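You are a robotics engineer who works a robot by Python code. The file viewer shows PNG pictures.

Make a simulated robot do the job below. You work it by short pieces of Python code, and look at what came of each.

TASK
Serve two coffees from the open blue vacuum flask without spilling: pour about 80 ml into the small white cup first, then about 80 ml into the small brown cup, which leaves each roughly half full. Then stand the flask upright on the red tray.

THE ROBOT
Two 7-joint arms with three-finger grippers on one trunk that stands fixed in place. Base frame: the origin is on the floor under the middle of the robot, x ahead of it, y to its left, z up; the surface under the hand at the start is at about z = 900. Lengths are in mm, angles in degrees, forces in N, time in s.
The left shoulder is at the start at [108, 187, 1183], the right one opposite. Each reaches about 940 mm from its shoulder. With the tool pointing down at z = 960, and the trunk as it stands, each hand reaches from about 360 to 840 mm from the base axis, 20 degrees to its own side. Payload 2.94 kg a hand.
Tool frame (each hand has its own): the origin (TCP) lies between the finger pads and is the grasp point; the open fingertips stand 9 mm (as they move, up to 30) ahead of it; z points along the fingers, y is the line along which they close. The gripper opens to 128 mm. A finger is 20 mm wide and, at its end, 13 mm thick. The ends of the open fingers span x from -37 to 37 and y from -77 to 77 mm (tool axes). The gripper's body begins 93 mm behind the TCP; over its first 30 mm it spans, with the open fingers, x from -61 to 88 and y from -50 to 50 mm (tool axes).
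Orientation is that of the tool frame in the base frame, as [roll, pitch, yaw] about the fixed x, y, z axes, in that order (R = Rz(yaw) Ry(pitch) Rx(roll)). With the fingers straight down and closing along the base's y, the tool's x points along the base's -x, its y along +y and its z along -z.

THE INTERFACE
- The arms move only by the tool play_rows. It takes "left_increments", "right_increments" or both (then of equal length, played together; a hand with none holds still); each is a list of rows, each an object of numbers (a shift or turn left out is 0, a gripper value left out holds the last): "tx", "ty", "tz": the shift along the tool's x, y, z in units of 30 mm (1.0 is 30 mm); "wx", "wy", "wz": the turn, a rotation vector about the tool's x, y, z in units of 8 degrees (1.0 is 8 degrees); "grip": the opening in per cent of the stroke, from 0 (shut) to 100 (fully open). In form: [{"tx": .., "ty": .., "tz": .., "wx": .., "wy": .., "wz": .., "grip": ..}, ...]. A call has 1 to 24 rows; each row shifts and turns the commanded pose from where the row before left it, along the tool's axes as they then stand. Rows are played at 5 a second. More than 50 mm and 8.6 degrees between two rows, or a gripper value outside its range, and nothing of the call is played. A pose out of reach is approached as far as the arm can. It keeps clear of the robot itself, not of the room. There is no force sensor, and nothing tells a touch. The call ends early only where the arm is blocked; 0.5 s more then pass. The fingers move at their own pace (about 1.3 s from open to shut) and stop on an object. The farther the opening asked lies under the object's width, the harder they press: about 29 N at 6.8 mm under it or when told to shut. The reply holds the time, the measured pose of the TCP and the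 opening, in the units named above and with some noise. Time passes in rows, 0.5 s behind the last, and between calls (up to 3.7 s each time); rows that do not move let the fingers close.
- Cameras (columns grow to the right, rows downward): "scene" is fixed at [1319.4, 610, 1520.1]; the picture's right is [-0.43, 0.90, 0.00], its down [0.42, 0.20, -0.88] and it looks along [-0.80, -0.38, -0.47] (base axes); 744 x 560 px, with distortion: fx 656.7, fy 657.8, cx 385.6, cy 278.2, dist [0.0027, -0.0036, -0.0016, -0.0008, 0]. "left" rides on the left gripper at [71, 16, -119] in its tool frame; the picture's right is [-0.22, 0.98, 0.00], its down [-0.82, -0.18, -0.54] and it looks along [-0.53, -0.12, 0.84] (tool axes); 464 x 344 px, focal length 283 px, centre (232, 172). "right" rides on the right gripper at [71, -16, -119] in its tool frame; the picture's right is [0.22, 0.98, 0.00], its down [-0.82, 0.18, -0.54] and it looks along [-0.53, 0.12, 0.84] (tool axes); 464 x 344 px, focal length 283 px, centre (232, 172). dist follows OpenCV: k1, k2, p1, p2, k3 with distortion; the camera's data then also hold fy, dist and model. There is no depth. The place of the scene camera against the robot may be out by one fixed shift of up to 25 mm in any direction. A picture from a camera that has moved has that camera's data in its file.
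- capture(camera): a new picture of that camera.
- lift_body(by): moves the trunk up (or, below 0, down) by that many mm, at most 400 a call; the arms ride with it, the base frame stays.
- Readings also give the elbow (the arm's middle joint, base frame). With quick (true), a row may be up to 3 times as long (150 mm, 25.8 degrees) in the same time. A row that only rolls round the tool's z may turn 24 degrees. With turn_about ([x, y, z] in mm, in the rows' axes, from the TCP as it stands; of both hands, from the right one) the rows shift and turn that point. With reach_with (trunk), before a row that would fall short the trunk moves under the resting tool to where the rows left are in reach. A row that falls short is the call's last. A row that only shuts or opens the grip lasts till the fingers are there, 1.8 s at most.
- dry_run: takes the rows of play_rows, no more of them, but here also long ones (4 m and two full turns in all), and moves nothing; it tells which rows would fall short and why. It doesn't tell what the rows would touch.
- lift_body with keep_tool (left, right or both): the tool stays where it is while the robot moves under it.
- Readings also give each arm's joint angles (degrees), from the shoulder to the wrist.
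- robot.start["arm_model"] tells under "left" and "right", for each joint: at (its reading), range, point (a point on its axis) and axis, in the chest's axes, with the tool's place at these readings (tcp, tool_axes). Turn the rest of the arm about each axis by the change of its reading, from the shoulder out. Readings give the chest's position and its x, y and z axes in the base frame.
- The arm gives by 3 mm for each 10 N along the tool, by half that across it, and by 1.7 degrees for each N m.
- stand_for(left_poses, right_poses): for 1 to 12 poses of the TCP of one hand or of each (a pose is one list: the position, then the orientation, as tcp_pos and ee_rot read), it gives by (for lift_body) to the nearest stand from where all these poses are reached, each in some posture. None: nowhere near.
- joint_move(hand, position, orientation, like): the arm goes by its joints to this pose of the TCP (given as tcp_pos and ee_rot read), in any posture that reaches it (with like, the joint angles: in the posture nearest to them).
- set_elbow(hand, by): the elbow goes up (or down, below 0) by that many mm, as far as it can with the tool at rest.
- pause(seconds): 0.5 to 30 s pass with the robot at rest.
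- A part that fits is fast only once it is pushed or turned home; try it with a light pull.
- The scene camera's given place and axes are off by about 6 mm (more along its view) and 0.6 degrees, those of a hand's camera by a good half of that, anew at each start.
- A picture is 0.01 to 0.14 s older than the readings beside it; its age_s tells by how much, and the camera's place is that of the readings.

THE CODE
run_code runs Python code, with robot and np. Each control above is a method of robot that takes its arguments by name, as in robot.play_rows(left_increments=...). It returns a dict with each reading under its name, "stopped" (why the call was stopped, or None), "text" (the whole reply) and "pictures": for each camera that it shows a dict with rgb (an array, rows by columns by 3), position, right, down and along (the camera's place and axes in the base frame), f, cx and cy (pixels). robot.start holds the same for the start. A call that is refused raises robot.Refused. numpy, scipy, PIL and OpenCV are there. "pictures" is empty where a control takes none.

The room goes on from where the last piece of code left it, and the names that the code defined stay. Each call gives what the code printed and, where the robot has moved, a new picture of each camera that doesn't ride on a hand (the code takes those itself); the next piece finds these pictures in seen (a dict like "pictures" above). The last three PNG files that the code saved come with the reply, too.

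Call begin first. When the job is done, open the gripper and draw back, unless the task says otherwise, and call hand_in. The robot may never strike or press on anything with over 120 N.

Request:
begin()

```text
The code runs in /workdir/runs/start0.
time: 0.0
left_tcp_pos: [379.2, 161.3, 1270.6]
left_ee_rot: [-179.9, 0.0, -179.9]
left_grip_width: 128.1
left_joint angles: [144.7, 82.7, -58.9, 115.9, 134.9, -115.2, 79.8]
left_elbow: [307.8, 447.4, 1346.8]
right_tcp_pos: [434.7, -222.0, 1258.3]
right_ee_rot: [180.0, 0.0, 179.8]
right_grip_width: 127.9
right_joint angles: [147.2, 89.5, -70.9, 109.8, -52.8, 115.2, -117.6]
right_elbow: [274.3, -473.4, 1338.2]
trunk travel left (down, up): [-375.0, 172.0]
chest position: [61.2, 0.8, 1167.0]
chest axes: [[0.861, 0.0, -0.5085], [0.0, 1.0, 0.0], [0.5085, 0.0, 0.861]]
at 0 s; pictures: scene
```

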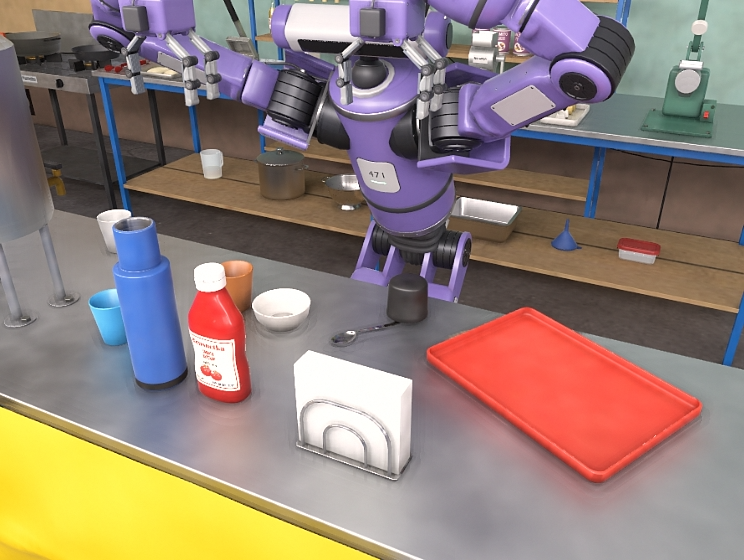

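```python
from PIL import Image
import numpy as np, cv2
print(robot.start.keys())
print(robot.start['arm_model'])
def save(p,name,s=2):
    im=Image.fromarray(p['rgb']); im=im.resize((im.width*s,im.height*s),Image.LANCZOS); im.save(name)
r=robot.capture(camera='left'); pl0=r['pictures']['left']; save(pl0,'l.png')
print({k:v for k,v in pl0.items() if k!='rgb'})
r=robot.capture(camera='right'); pr0=r['pictures']['right']; save(pr0,'r.png')
print({k:v for k,v in pr0.items() if k!='rgb'})
r=robot.capture(camera='scene'); ps0=r['pictures']['scene']; save(ps0,'s.png')
print({k:v for k,v in ps0.items() if k!='rgb'})
print(r)
```

```text
dict_keys(['stopped', 'text', 'time', 'left_tcp_pos', 'left_ee_rot', 'left_grip_width', 'left_joint angles', 'left_elbow', 'right_tcp_pos', 'right_ee_rot', 'right_grip_width', 'right_joint angles', 'right_elbow', 'trunk travel left (down, up)', 'chest position', 'chest axes', 'pictures', 'arm_model'])
{'left': {'at': [144.67, 82.67, -58.94, 115.93, 134.92, -115.17, 79.79], 'range': [[-66.0, 170.0], [-23.0, 147.0], [-147.0, 147.0], [2.0, 144.0], [-164.0, 164.0], [-115.0, 115.0], [-172.0, 172.0]], 'point': [[20.0, 125.6, 0.0], [32.5, 187.0, 37.4], [58.7, 271.0, 102.1], [120.8, 447.7, 277.6], [119.5, 365.2, 353.3], [101.7, 161.9, 455.9], [129.7, 161.8, 408.6]], 'axis': [[0.0, -0.9553, -0.2955], [-0.8158, -0.1709, 0.5525], [-0.24, -0.7692, -0.5923], [0.9703, -0.1713, -0.1707], [0.0781, 0.8901, -0.4491], [-0.8473, -0.1782, -0.5004], [-0.5087, 0.0012, 0.8609]], 'slides': [False, False, False, False, False, False, False], 'tcp': [222.8, 161.6, 251.0], 'tool_axes': [[-0.8609, -0.0009, -0.5087], [-0.0001, 1.0, -0.0015], [0.5087, -0.0012, -0.8609]]}, 'right': {'at': [147.18, 89.5, -70.91, 109.85, -52.83, 115.16, -117.6], 'range': [[-66.0, 170.0], [-23.0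, 147.0], [-147.0, 147.0], [2.0, 144.0], [-164.0, 164.0], [-115.0, 115.0], [-172.0, 172.0]], 'point': [[20.0, -125.6, 0.0], [31.7, -186.9, 37.9], [49.7, -278.0, 95.3], [98.3, -473.5, 254.4], [121.0, -406.1, 340.9], [154.0, -223.1, 473.6], [182.0, -223.0, 426.3]], 'axis': [[0.0, -0.9553, 0.2955], [0.8404, -0.1602, -0.5178], [0.1647, -0.8348, 0.5254], [-0.963, -0.0209, 0.2686], [0.1446, 0.801, 0.581], [-0.7629, 0.4642, -0.45], [0.5088, 0.0017, -0.8609]], 'slides': [False, False, False, False, False, False, False], 'tcp': [275.1, -222.7, 268.8], 'tool_axes': [[-0.8609, 0.001, -0.5088], [0.0, 1.0, 0.002], [0.5088, 0.0017, -0.8609]]}}
{'position': array([ 309.9,  178.3, 1388. ]), 'right': array([0.2151, 0.9766, 0.    ]), 'down': array([ 0.8214, -0.1809,  0.5409]), 'along': array([ 0.5283, -0.1163, -0.8411]), 'f': 283.0, 'cx': 232.0, 'cy': 172.0, 'age_s': 0.089}
{'position': array([ 365.4, -238.7, 1376.5]), 'right': array([-0.2128,  0.9771,  0.002 ]), 'down': array([0.8225, 0.178 , 0.5403]), 'along': array([ 0.5275,  0.1166, -0.8415]), 'f': 283.0, 'cx': 232.0, 'cy': 172.0, 'age_s': 0.097}
{'position': array([1319.4,  610. , 1520.1]), 'right': array([-0.4262,  0.9046,  0.    ]), 'down': array([ 0.4224,  0.199 , -0.8843]), 'along': array([-0.8   , -0.3769, -0.4669]), 'f': 656.7, 'cx': 385.6, 'cy': 278.2, 'fy': 657.8, 'dist': array([ 0.0027, -0.0036, -0.0016, -0.0008,  0.    ]), 'model': 'radial', 'age_s': 0.082}
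{'stopped': None, 'text': 'taken', 'taken': '', 'pictures': {'scene': {'position': array([1319.4,  610. , 1520.1]), 'right': array([-0.4262,  0.9046,  0.    ]), 'down': array([ 0.4224,  0.199 , -0.8843]), 'along': array([-0.8   , -0.3769, -0.4669]), 'f': 656.7, 'cx': 385.6, 'cy': 278.2, 'fy': 657.8, 'dist': array([ 0.0027, -0.0036, -0.0016, -0.0008,  0.    ]), 'model': 'radial', 'age_s': 0.082, 'rgb': array([[[173, 140, 102],
        [173, 141, 102],
        [173, 141, 101],
        ...,
        [168, 192, 179],
        [167, 190, 177],
        [167, 190, 178]],

       [[174, 142, 103],
        [173, 141, 102],
        [173, 141, 102],
        ...,
        [167, 190, 178],
        [167, 190, 178],
        [168, 191, 179]],

       [[174, 142, 102],
        [176, 144, 104],
        [173, 141, 102],
        ...,
        [168, 192, 179],
        [167, 191, 178],
        [168, 193, 179]],

       ...,

       [[246, 204,  34],
        [248, 205,  36],
        [248, 206,  37],
        ...,
        [159, 160, 161],
        [159, 160, 161],
        [158, 159, 160]],

       [[246, 205,  35],
        [245, 203,  35],
        [246, 204,  36],
        ...,
        [158, 160, 161],
        [159, 160, 161],
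        [158, 159, 160]],

       [[246, 205,  36],
        [245, 203,  36],
        [244, 202,  35],
        ...,
        [158, 159, 160],
        [158, 160, 161],
        [158, 160, 160]]], shape=(560, 744, 3), dtype=uint8)}}}
at 0 s; pictures: l.png, r.png, s.png
```

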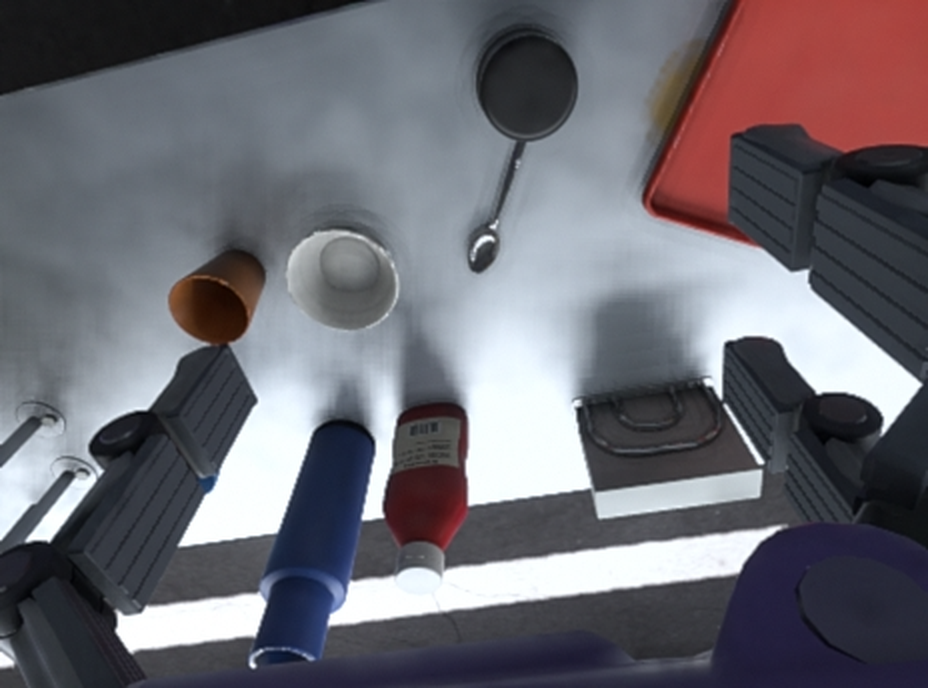

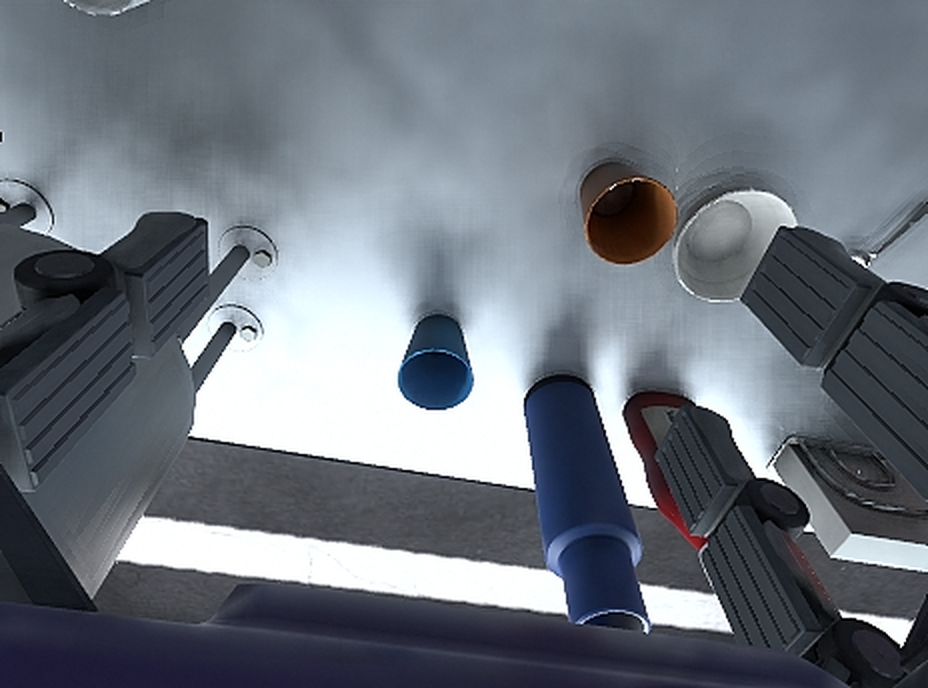

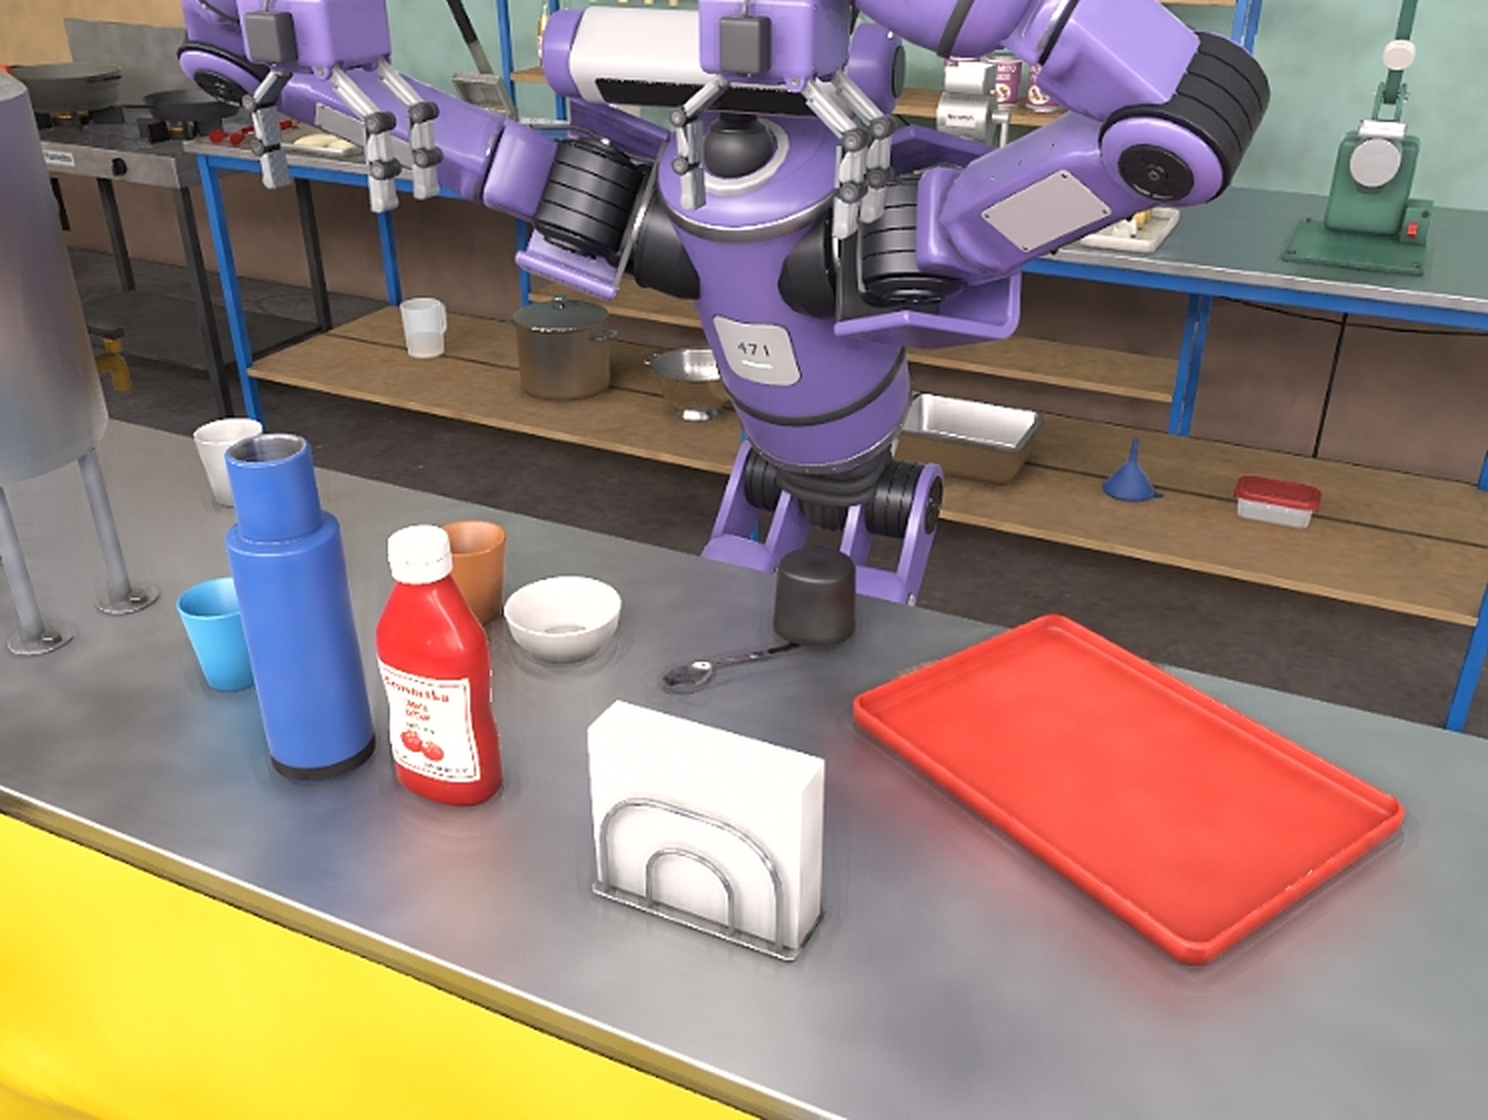

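```python
from scipy.spatial.transform import Rotation as Rot
def ray(p,u,v):
    fx=p['f']; fy=p.get('fy',fx)
    x=(u-p['cx'])/fx; y=(v-p['cy'])/fy
    if 'dist' in p:
        K=np.array([[fx,0,p['cx']],[0,fy,p['cy']],[0,0,1]])
        x,y=cv2.undistortPoints(np.array([[[u,v]]],float),K,np.array(p['dist']))[0,0]
    d=p['along']+x*p['right']+y*p['down']
    return np.array(p['position'],float),d/np.linalg.norm(d)
def onz(p,u,v,z=900):
    o,d=ray(p,u,v); return o+d*(z-o[2])/d[2]
def tri(*obs):
    A=np.zeros((3,3));b=np.zeros(3)
    rs=[ray(*o) for o in obs]
    for o,d in rs:
        M=np.eye(3)-np.outer(d,d);A+=M;b+=M@o
    X=np.linalg.solve(A,b)
    return X,[round(float(np.linalg.norm(np.cross(X-o,d))),1) for o,d in rs]
def proj(p,X):
    X=np.atleast_2d(np.array(X,float))-p['position']
    x=X@p['right']/(X@p['along']); y=X@p['down']/(X@p['along'])
    if 'dist' in p:
        k1,k2,p1,p2,k3=p['dist']; r2=x*x+y*y; s=1+k1*r2+k2*r2*r2+k3*r2**3
        x,y=x*s+2*p1*x*y+p2*(r2+2*x*x), y*s+p1*(r2+2*y*y)+2*p2*x*y
    return np.stack([p['cx']+p['f']*x,p['cy']+p.get('fy',p['f'])*y],-1)
np.set_printoptions(precision=1,suppress=True)
h=lambda p,u,v:(p,u/2-0.25,v/2-0.25)
print('brown rim',tri(h(ps0,470,536),h(pl0,210,310),h(pr0,630,220)))
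print('brown rim LR',tri(h(pl0,210,310),h(pr0,630,220)))
print('bowl rim',tri(h(ps0,563,603),h(pl0,343,279),h(pr0,735,246)))
print('flask top',tri(h(ps0,267,449),h(pl0,284,664),h(pr0,611,628)))
print('spoon',tri(h(ps0,688,676),h(pl0,484,248)))
print('blue rim',tri(h(ps0,220,600),h(pr0,436,379)))
print('ketchup top',tri(h(ps0,419,540),h(pl0,419,578)))
print('lid top',tri(h(ps0,816,566),h(pl0,527,87)))
print('tray corner',tri(h(ps0,855,705),h(pl0,646,205)))
for n,u,v in [('flask base',322,750),('white base',235,495),('tray1',855,715),('tray2',1055,625),('tray3',1403,822),('tray4',1198,962),('ketchup',447,782),('urn foot',128,598),('urn foot',42,638),('edge',110,420),('edge',1488,738),('far edge',0,790),('far edge',820,1118),('napkin',597,892),('napkin',795,957),('napkin',823,915)]:
    print(n,onz(*h(ps0,u,v)))
```

```text
brown rim (array([484.9, -82.8, 980.8]), [5.2, 7.5, 6.0])
brown rim LR (array([489.8, -83.2, 967.7]), [3.2, 3.2])
bowl rim (array([497.7,  22.4, 945. ]), [4.4, 6.5, 5.2])
flask top (array([ 711.7,  -57.7, 1156.8]), [6.4, 5.6, 3.7])
spoon (array([509.7, 151.6, 917.3]), [0.6, 0.6])
blue rim (array([ 657.2, -202.7,  979.5]), [3.5, 3.5])
ketchup top (array([ 697.7,   53.3, 1108.6]), [3.2, 3.2])
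lid top (array([377.8, 208. , 970.8]), [1.5, 1.5])
tray corner (array([497.9, 295.2, 922.5]), [1.6, 1.6])
flask base [704.2 -72.8 900. ]
white base [ 378.4 -490.5  900. ]
tray1 [479.7 290.3 900. ]
tray2 [267.2 402.8 900. ]
tray3 [436.  704.8 900. ]
tray4 [641.9 592.1 900. ]
ketchup [695.3  42.  900. ]
urn foot [ 595.  -409.2  900. ]
urn foot [ 680.8 -419.5  900. ]
edge [ 279.7 -797.9  900. ]
edge [293.9 762.2 900. ]
far edge [ 847.4 -256.9  900. ]
far edge [853.  420.3 900. ]
napkin [750.1 210.1 900. ]
napkin [747.5 357.2 900. ]
napkin [704.8 358.4 900. ]
at 0 s; pictures: none, as the robot has not moved
```

```python
ST={'r':robot.start}
def Rof(rpy): return Rot.from_euler('xyz',rpy,degrees=True).as_matrix()
def rpyof(R): return Rot.from_matrix(R).as_euler('xyz',degrees=True)
def pose(hand,r=None):
    r=r or ST['r']; return np.array(r[hand+'_tcp_pos'],float),Rof(r[hand+'_ee_rot'])
def upd(r):
    if 'left_tcp_pos' in r: ST['r']=r
    return r
def rows_from(p0,R0,poses):
    rows=[]
    for p,R in poses:
        t=R0.T@(p-p0)/30; w=np.degrees(Rot.from_matrix(R0.T@R).as_rotvec())/8
        rows.append(dict(tx=float(t[0]),ty=float(t[1]),tz=float(t[2]),wx=float(w[0]),wy=float(w[1]),wz=float(w[2])))
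        p0,R0=p,R
    return rows
def interp(p0,R0,p1,R1,step=30,ang=6,smooth=False,n=None):
    p1=np.array(p1,float)
    rv=Rot.from_matrix(R0.T@R1).as_rotvec()
    k=1.5 if smooth else 1
    n=n or max(1,int(np.ceil(k*max(np.linalg.norm(p1-p0)/step,np.degrees(np.linalg.norm(rv))/ang))))
    out=[]
    for i in range(1,n+1):
        s=i/n
        if smooth: s=s*s*(3-2*s)
        out.append((p0+(p1-p0)*s,R0@Rot.from_rotvec(rv*s).as_matrix()))
    return out
def show(hand=None):
    r=ST['r']
    for hd in ([hand] if hand else ['left','right']):
        print(hd,r[hd+'_tcp_pos'],r[hd+'_ee_rot'],'grip',r[hd+'_grip_width'],'q',r[hd+'_joint angles'],'elb',r[hd+'_elbow'])
    print('t',r['time'],'chest',r['chest position'],'stopped',r['stopped'])
def play(hand,rows,**kw):
    for i in range(0,len(rows),24):
        r=upd(robot.play_rows(**{hand+'_increments':rows[i:i+24]},**kw))
        if r['stopped']:
            print('STOPPED',r['stopped']); return r
    return r
def move(hand,p,R=None,step=30,ang=6,smooth=False,n=None,**kw):
    p0,R0=pose(hand)
    if R is None: R=R0
    return play(hand,rows_from(p0,R0,interp(p0,R0,p,R,step,ang,smooth,n)),**kw)
def dry(hand,poses):
    p0,R0=pose(hand)
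    return robot.dry_run(**{hand+'_increments':rows_from(p0,R0,[(np.array(p,float),R) for p,R in poses])})['text']
def cap(c,name=None,s=2):
    p=robot.capture(camera=c)['pictures'][c]
    if name: save(p,name,s)
    return p
Rz=lambda a:Rot.from_euler('z',a,degrees=True).as_matrix()
Ry=lambda a:Rot.from_euler('y',a,degrees=True).as_matrix()
Rx=lambda a:Rot.from_euler('x',a,degrees=True).as_matrix()
Rdown=Rof([180,0,180])
for a in [-45,-70,-90]:
    print(a,dry('right',[([400,-280,1240],Rz(a)@Rdown)]))
```

```text
-45 every row is in reach
-70 every row is in reach
-90 every row is in reach
at 0 s; pictures: scene
```

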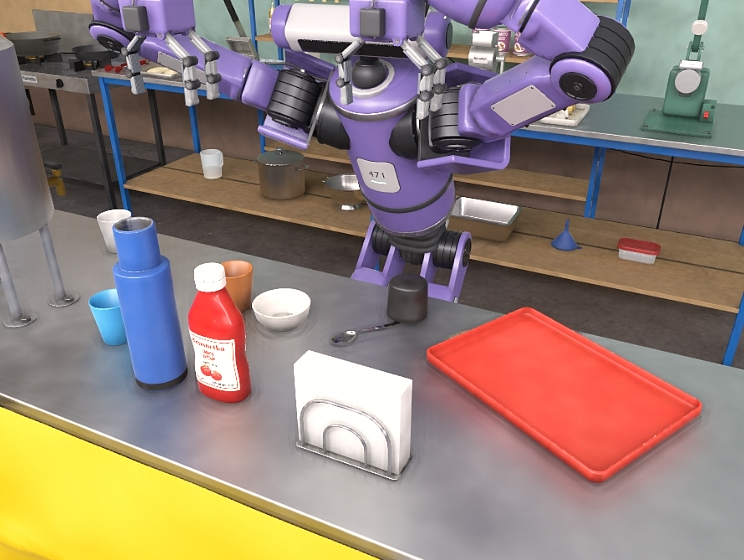

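```python
move('right',[400,-280,1240],Rz(-70)@Rdown); show()
pr1=cap('right','r.png')
```

```text
left [378.9, 161.3, 1270.7] [-179.9, 0.0, -179.9] grip 128.1 q [144.8, 82.7, -58.9, 115.8, 135.0, -115.3, 79.8] elb [307.8, 447.4, 1346.8]
right [398.7, -280.3, 1240.7] [180.0, 0.1, 110.1] grip 127.9 q [155.0, 101.2, -80.6, 115.9, -52.6, 115.3, -54.5] elb [211.2, -511.1, 1314.4]
t 2.8 chest [60.8, -0.3, 1167.6] stopped None
at 3 s; pictures: scene, r.png
```

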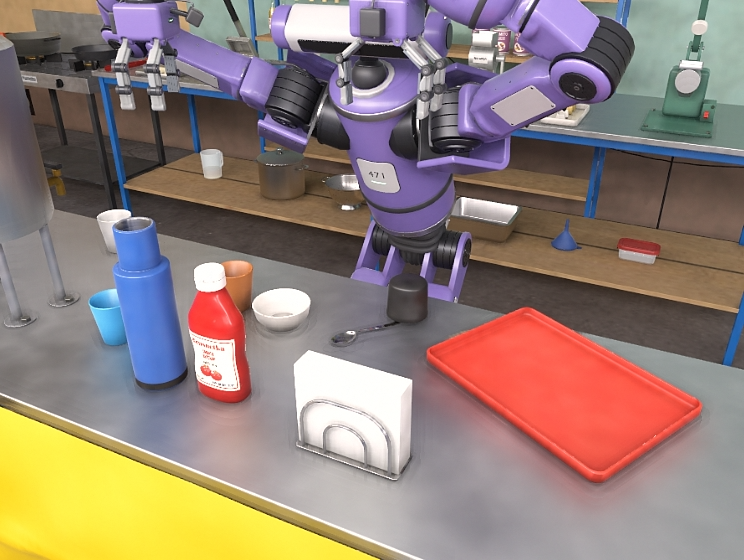

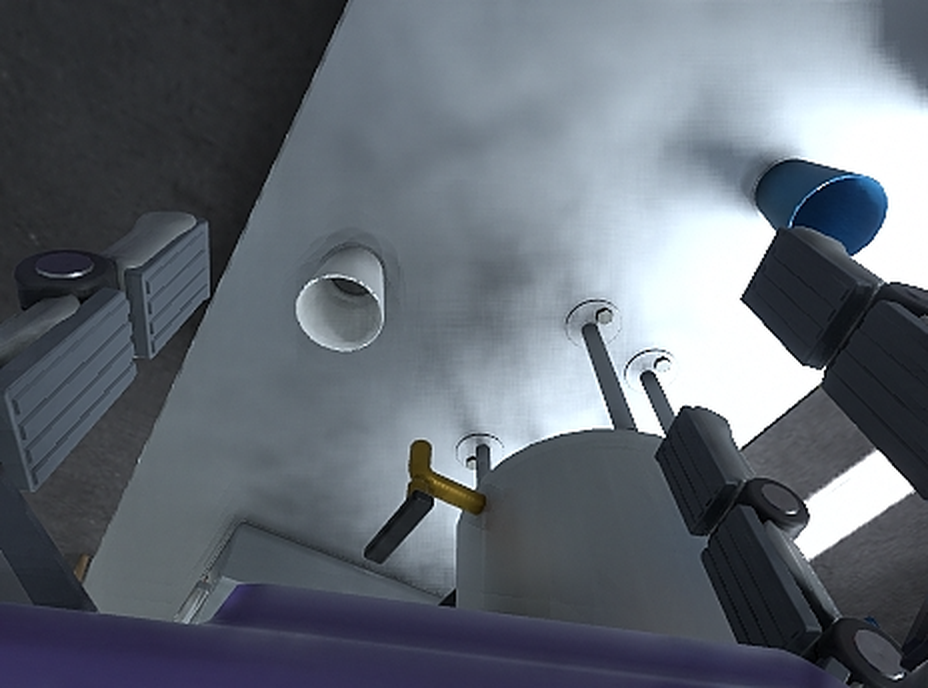

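```python
print('white rim',tri(h(ps0,228,432),h(pr1,340,313)))
print('foot1',tri(h(ps0,128,598),h(pr1,594,321),h(pr0,248,252)), tri(h(pr1,594,321),h(pr0,248,252)))
print('foot2',tri(h(ps0,42,638),h(pr1,652,371),h(pr0,236,328)), tri(h(pr1,652,371),h(pr0,236,328)))
print('tap bottom',tri(h(ps0,122,388),h(pr1,421,445)))
print('tap lever end',tri(h(ps0,120,331),h(pr1,372,555)))
print('foot3',onz(*h(pr1,480,452)))
print('blue rim',tri(h(pr1,837,213),h(pr0,436,379)))
print(dry('right',[([370,-430,1150],Rz(-30)@Rdown)]))
```

```text
white rim (array([ 399.4, -450.6,  988.1]), [4.6, 4.6])
foot1 (array([ 606.8, -382.6,  909.7]), [7.0, 5.5, 3.0]) (array([ 644.2, -404.8,  833.2]), [2.0, 2.0])
foot2 (array([ 690.7, -394.5,  908.9]), [6.3, 3.6, 3.5]) (array([ 697.9, -396.9,  894.6]), [1.6, 1.6])
tap bottom (array([ 489.8, -476.1, 1060.7]), [7.0, 7.0])
tap lever end (array([ 472.9, -499.1, 1123.1]), [10.8, 10.8])
foot3 [ 611.3 -576.9  900. ]
blue rim (array([ 725.3, -189.7,  883.9]), [1.7, 1.7])
every row is in reach
at 3 s; pictures: scene
```

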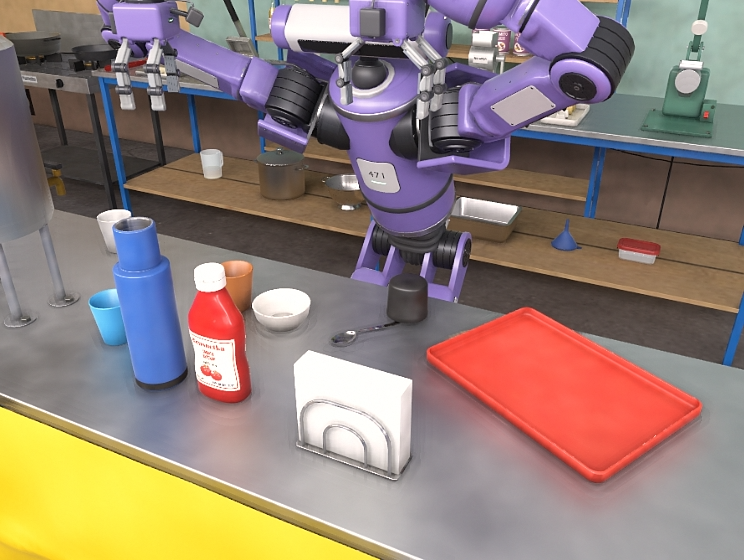

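```python
move('right',[370,-420,1200],Rz(-20)@Rdown); show('right')
pr2=cap('right','r2.png')
move('right',[370,-340,1090],Rz(-60)@Rdown); show('right')
pr3=cap('right','r3.png')
```

```text
right [394.2, -309.6, 1228.9] [179.7, -0.2, 121.1] grip 127.9 q [168.8, 106.0, -97.1, 116.5, -55.1, 115.1, -71.0] elb [187.1, -520.5, 1307.1]
t 3.8 chest [61.2, 0.3, 1167.7] stopped None
right [369.9, -340.7, 1090.6] [180.0, -0.1, 120.0] grip 127.9 q [145.0, 120.9, -91.9, 133.1, -66.7, 100.7, -76.5] elb [112.9, -545.4, 1253.3]
t 5.2 chest [60.6, -0.1, 1168.9] stopped None
at 5 s; pictures: scene, r2.png, r3.png
```

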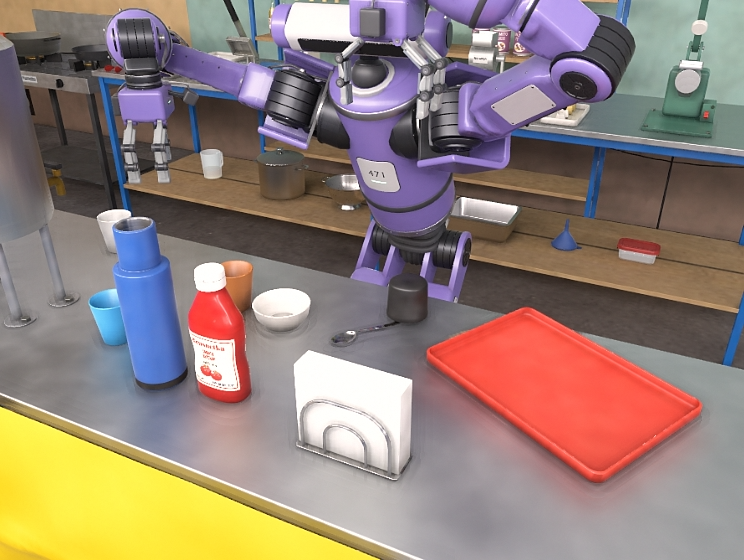

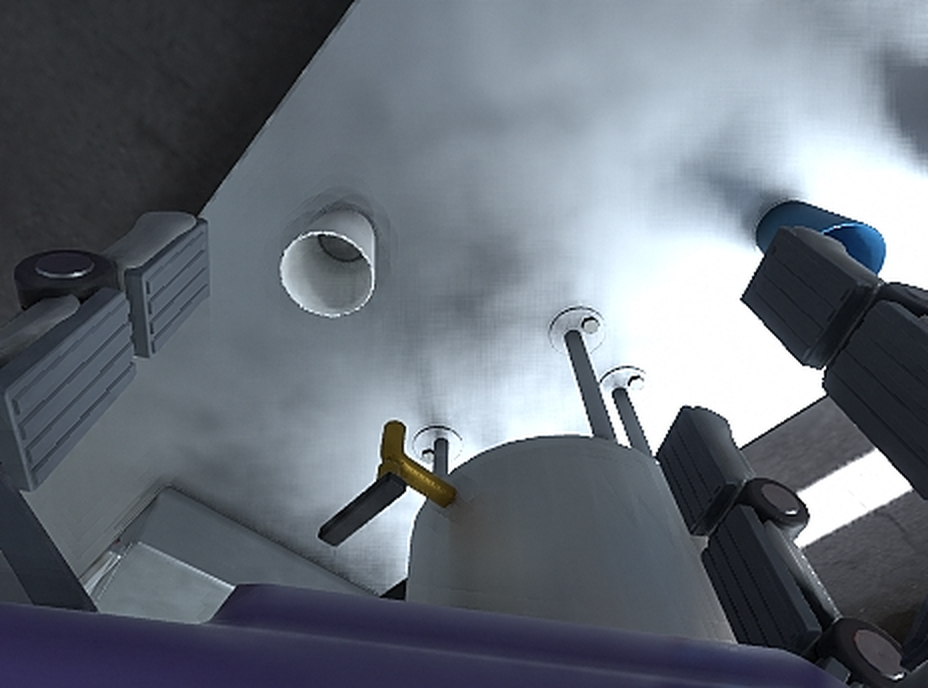

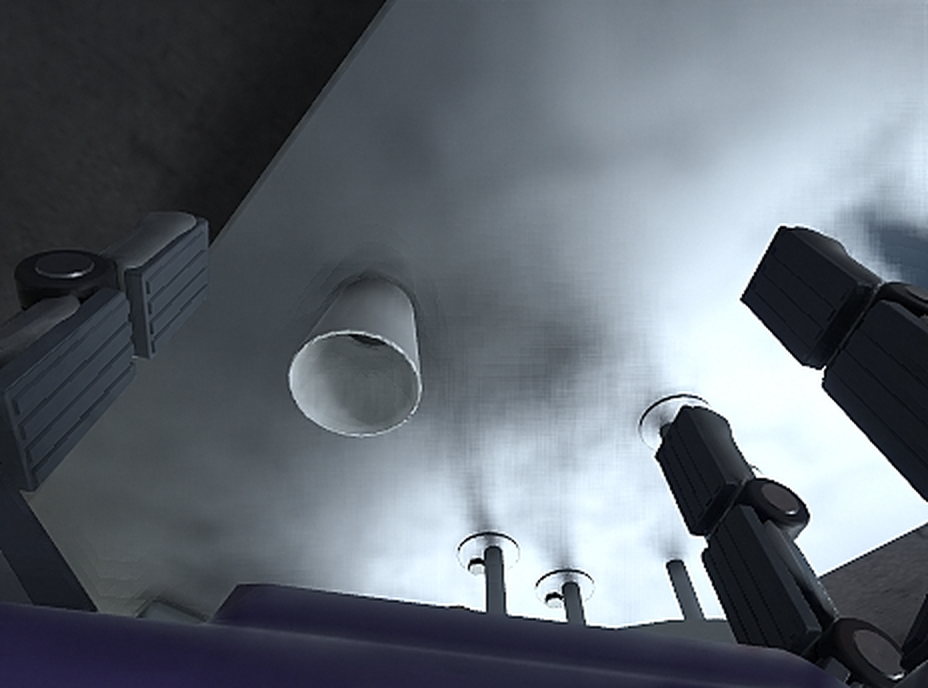

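```python
AM=robot.start['arm_model']
from scipy.optimize import least_squares
def chest(r=None):
    r=r or ST['r']; return np.array(r['chest position'],float),np.array(r['chest axes'],float).T
def fk(hand,q,ch=None,full=False):
    m=AM[hand]; R=np.eye(3); t=np.zeros(3); pts=[]
    for i in range(7):
        a=np.array(m['axis'][i]);a=a/np.linalg.norm(a); p=np.array(m['point'][i])
        pts.append(R@p+t)
        Ri=Rot.from_rotvec(a*np.radians(q[i]-m['at'][i])).as_matrix()
        t=t+R@(p-Ri@p); R=R@Ri
    c,C=ch or chest()
    P=C@(R@np.array(m['tcp'])+t)+c; RR=C@R@np.array(m['tool_axes']).T
    if full: return P,RR,[C@x+c for x in pts]
    return P,RR
P,RR,pts=fk('right',ST['r']['right_joint angles'],full=True)
print(P,rpyof(RR),pts); show('right')
def ik(hand,p,R,q0,ch=None,w=0.02,margin=3):
    rg=np.array(AM[hand]['range']); lo=rg[:,0]+margin; hi=rg[:,1]-margin
    q0=np.clip(np.array(q0,float),lo+.01,hi-.01)
    def f(q):
        P,RR=fk(hand,q,ch)
        return np.r_[P-p,np.degrees(Rot.from_matrix(R.T@RR).as_rotvec())*4,w*(q-q0)]
    s=least_squares(f,q0,bounds=(lo,hi))
    return s.x,np.linalg.norm(s.fun[:6])
def crop(p,u0,v0,u1,v1,name,s=6,gamma=1.0):
    a=p['rgb'][v0:v1,u0:u1]
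    if gamma!=1: a=(255*(a/255.)**gamma).astype(np.uint8)
    im=Image.fromarray(a); im=im.resize((im.width*s,im.height*s),Image.BICUBIC); im.save(name); return im
crop(ps0,80,195,320,415,'c.png',5)
print(tri(h(pr1,340,313),h(pr2,328,273),h(pr3,355,383)))
```

```text
[ 370.4 -341.2 1091.6] [179.9   0.1 119.9] [array([  77.8, -125.7, 1158.8]), array([ 107.5, -187.1, 1184.8]), array([ 100.4, -294.7, 1201.9]), array([ 112.2, -545.7, 1254.4]), array([ 207. , -495.5, 1286.7]), array([ 369.9, -341.2, 1329.5]), array([ 370. , -341.2, 1274.5])]
right [369.9, -340.7, 1090.6] [180.0, -0.1, 120.0] grip 127.9 q [145.0, 120.9, -91.9, 133.1, -66.7, 100.7, -76.5] elb [112.9, -545.4, 1253.3]
t 5.2 chest [60.6, -0.1, 1168.9] stopped None
(array([ 397.3, -452.4,  977.2]), [0.6, 0.7, 0.3])
at 5 s; pictures: c.png
```

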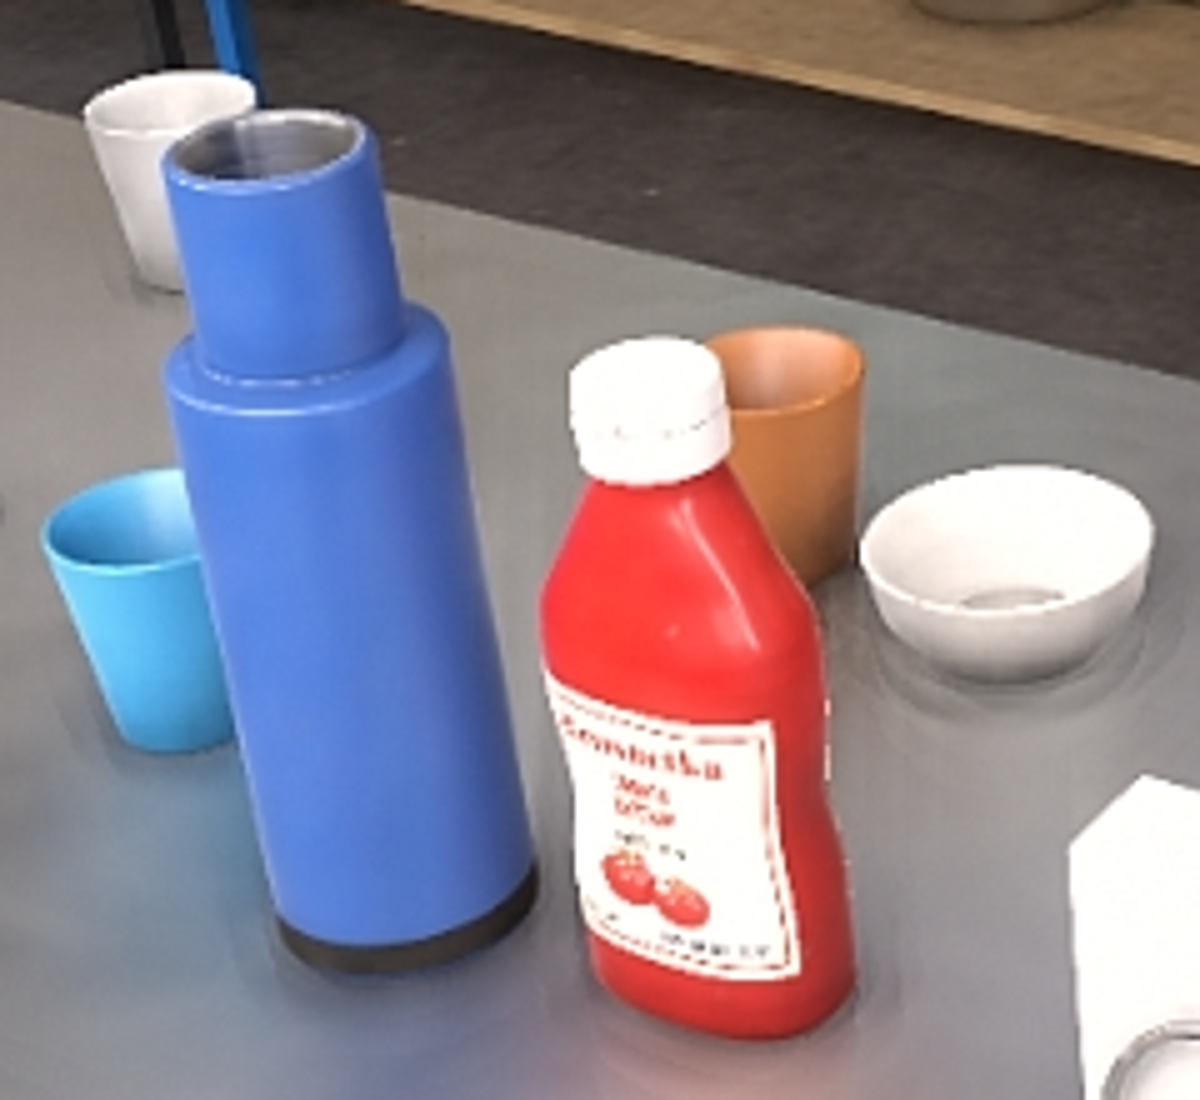

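```python
def Rh(psi,dl=0):
    psi,dl=np.radians([psi,dl])
    z=np.array([np.cos(psi)*np.cos(dl),np.sin(psi)*np.cos(dl),-np.sin(dl)])
    x=np.array([np.cos(psi)*np.sin(dl),np.sin(psi)*np.sin(dl),np.cos(dl)])
    return np.stack([x,np.cross(z,x),z],1)
rng=np.random.default_rng(0)
def iks(hand,p,R,n=12,ch=None):
    rg=np.array(AM[hand]['range']); out=[]
    for i in range(n):
        q,e=ik(hand,np.array(p,float),R,rng.uniform(rg[:,0],rg[:,1]),ch,w=0.002)
        if e<1: out.append(q)
    return out
for q in iks('right',[710,-62,1045],Rh(30),16): print(q,fk('right',q,full=True)[2][3])
for name,p,R in [('look flask',[710,-62,1215],Rh(20,58)),('look brown',[487,-83,1050],Rh(30,58)),('look white',[397,-452,1050],Rh(0,58))]:
    print(name)
    for q in iks('right',p,R,8): print(q,fk('right',q,full=True)[2][3])
```

```text
[  50.9   32.3   -7.8  116.3   26.5  -36.6 -169. ] [ 265.9 -341.7  867.9]
[  50.4   28.4   -4.9  116.3 -150.9   38.5    4.8] [ 262.  -321.5  856.4]
[  59.5   56.3  -29.9  116.8   -0.7  -30.  -119.7] [ 299.6 -440.4  975.7]
[  63.4   61.1  -36.6  117.    -8.   -30.5 -107.4] [ 308.7 -453.4 1006.2]
[ 72.2  68.  -49.8 117.4 161.   32.9  91.4] [ 324.4 -466.3 1059. ]
[ 91.7  74.5 -75.8 118.  -30.8 -39.4 -65.5] [ 348.4 -465.1 1139.3]
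[ 114.1   74.5 -104.4  118.   -37.2  -47.4  -48.4] [ 370.8 -442.2 1211.9]
[ 63.2 -20.   36.3 117.   33.9 -69.7 127.8] [255.8 -32.7 871. ]
look flask
[ 109.3   43.3  -22.5   88.    58.6 -112.  -150.9] [ 460.  -292.5 1169. ]
[ 167.    60.7 -122.8   88.8  -62.9   55.2   30.8] [ 337.7 -326.9 1432.9]
[131.7 -17.1  67.2  88.9 122.2 112.  -47.4] [ 385.7   49.7 1198.8]
[ 109.3   43.3  -22.5   88.  -121.4  112.    29.1] [ 460.  -292.5 1168.9]
[145.9 -19.6  89.4  89.1 -71.7 -99.7 126.6] [ 352.4   73.4 1259.3]
look brown
[-31.1 131.4  76.1 135.5 -96.4  56.3  58.1] [ 273.4 -459.5 1320.3]
[ -5.4 136.8  48.4 136.3 -91.7  44.   59.3] [ 251.6 -431.5 1380. ]
look white
[ 167.    30.6  110.3  136.1   90.7   68.6 -130.8] [ 358.9 -194.7 1451.6]
at 5 s; pictures: none, as the robot has not moved
```

```python
wp=[([400,-280,1200],Rz(-70)@Rdown),([500,-220,1250],Rh(60,80)),([620,-130,1260],Rh(35,65)),([708,-62,1225],Rh(25,58))]
print(dry('right',wp))
print(rpyof(Rz(-70)@Rdown),rpyof(Rh(60,80)))
```

```text
every row is in reach
[-180.    0.  110.] [180. -10.  60.]
at 5 s; pictures: scene
```

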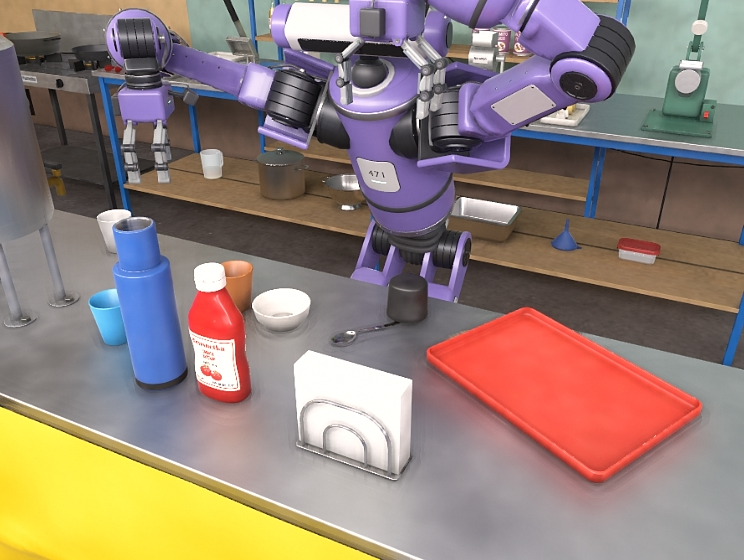

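```python
def go(hand,p,R=None,**kw):
    if R is None: R=pose(hand)[1]
    r=move(hand,p,R,**kw)
    P,RR=pose(hand); e=np.linalg.norm(P-np.array(p)); a=np.degrees(np.linalg.norm(Rot.from_matrix(R.T@RR).as_rotvec()))
    if e>6 or a>3 or r['stopped']:
        print(r['text']); raise RuntimeError('short %.1f mm %.1f deg'%(e,a))
    return r
go('right',*wp[0]); go('right',*wp[1]); pr4=cap('right','r4.png')
go('right',*wp[2]); pr5=cap('right','r5.png')
go('right',*wp[3]); show('right'); pr6=cap('right','r6.png')
```

```text
right [708.6, -62.2, 1225.4] [179.9, -31.9, 25.1] grip 127.9 q [148.7, 65.8, -91.9, 87.4, -76.6, 70.8, 29.3] elb [375.6, -359.4, 1360.7]
t 11.8 chest [60.6, 0.4, 1165.7] stopped None
at 12 s; pictures: scene, r4.png, r5.png, r6.png
```

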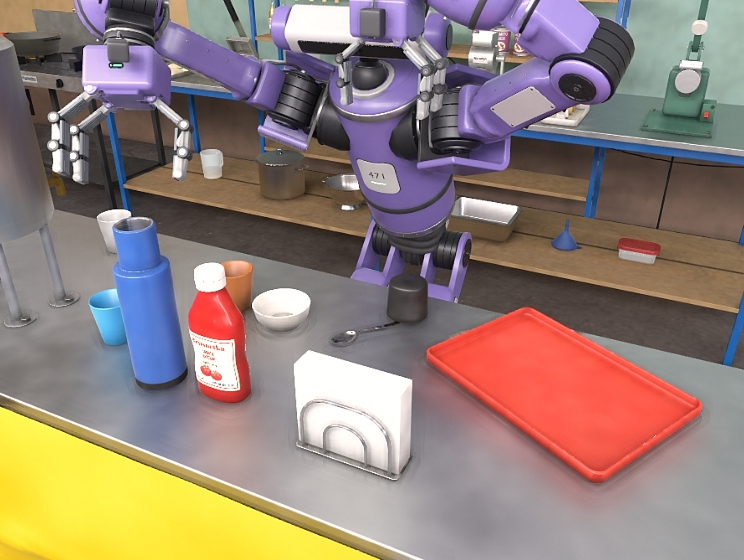

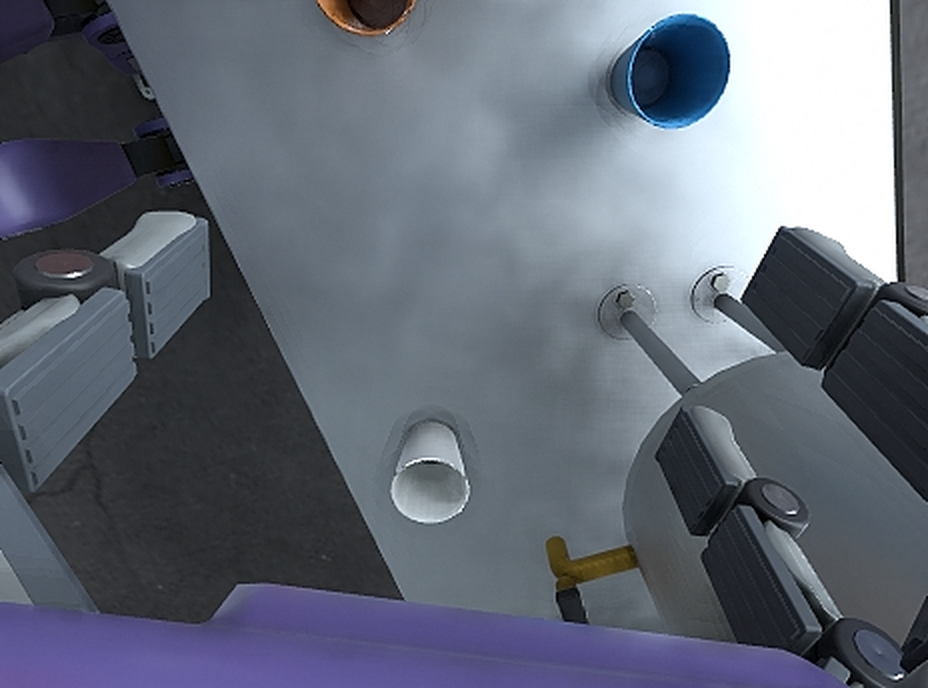

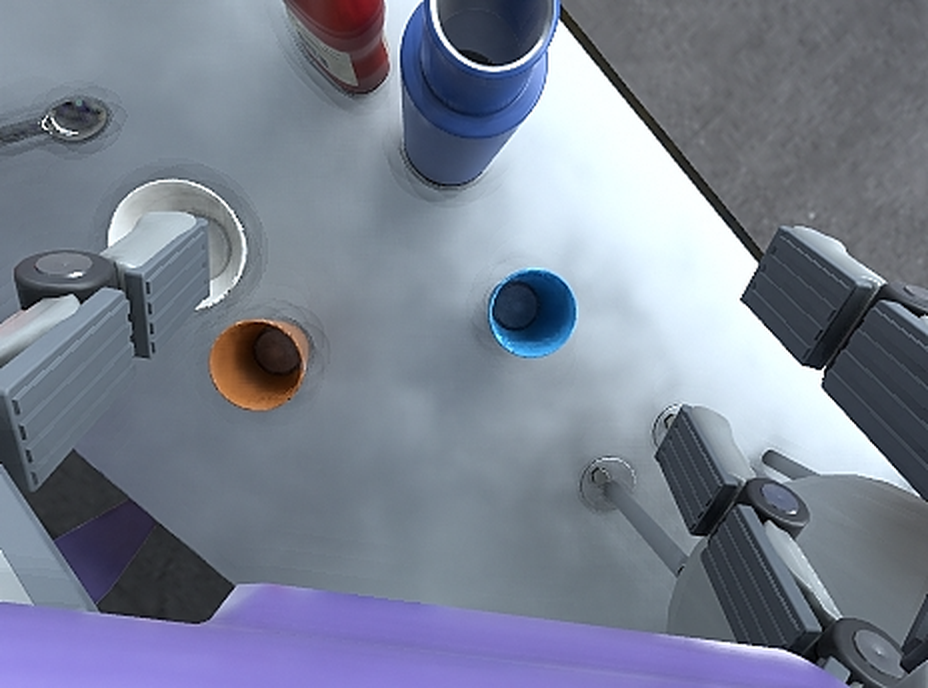

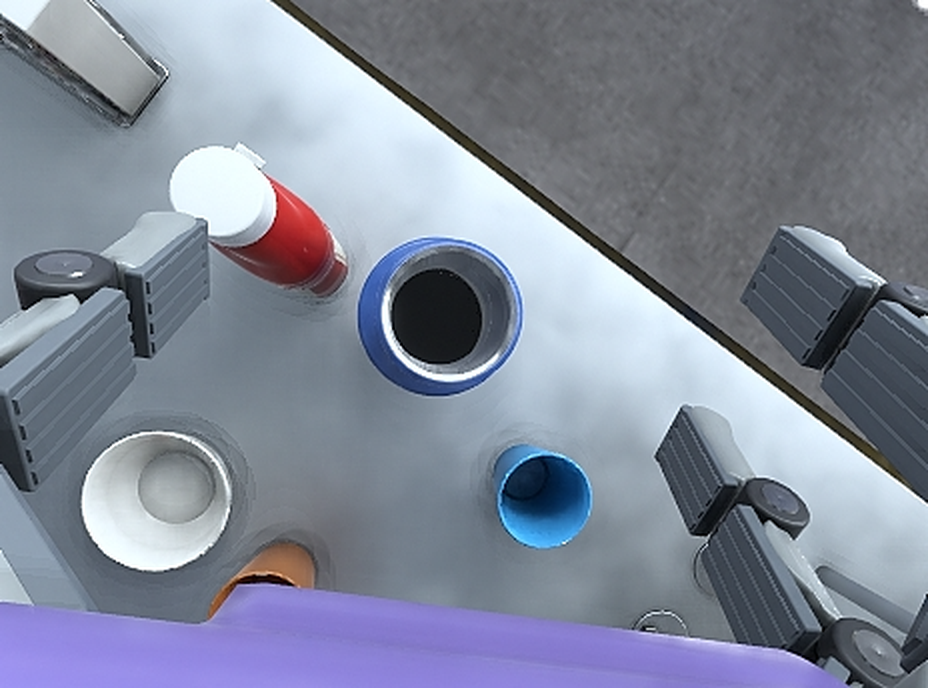

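```python
go('right',[708,-62,1205],Rh(25,58)); pr7=cap('right')
go('right',[670,-80,1205],Rh(25,52)); pr8=cap('right')
go('right',[655,-90,1205],Rh(25,45)); pr9=cap('right')
ims=[]
for p in [pr7,pr8,pr9]:
    u,v=proj(p,[710,-62,1150])[0].astype(int)
    u0,v0=max(u-60,0),max(v-50,0)
    print(u0,v0,p['position'])
    ims.append(np.array(crop(p,u0,v0,u0+120,v0+120,'t.png',5,0.6)))
Image.fromarray(np.hstack(ims)).save('t.png')
save(pr9,'r9.png')
```

```text
162 110 [ 697.9  -50.7 1342.4]
173 63 [ 647.8  -73.2 1341.6]
169 53 [ 619.8  -89.3 1340.3]
at 14 s; pictures: scene, t.png, r9.png
```

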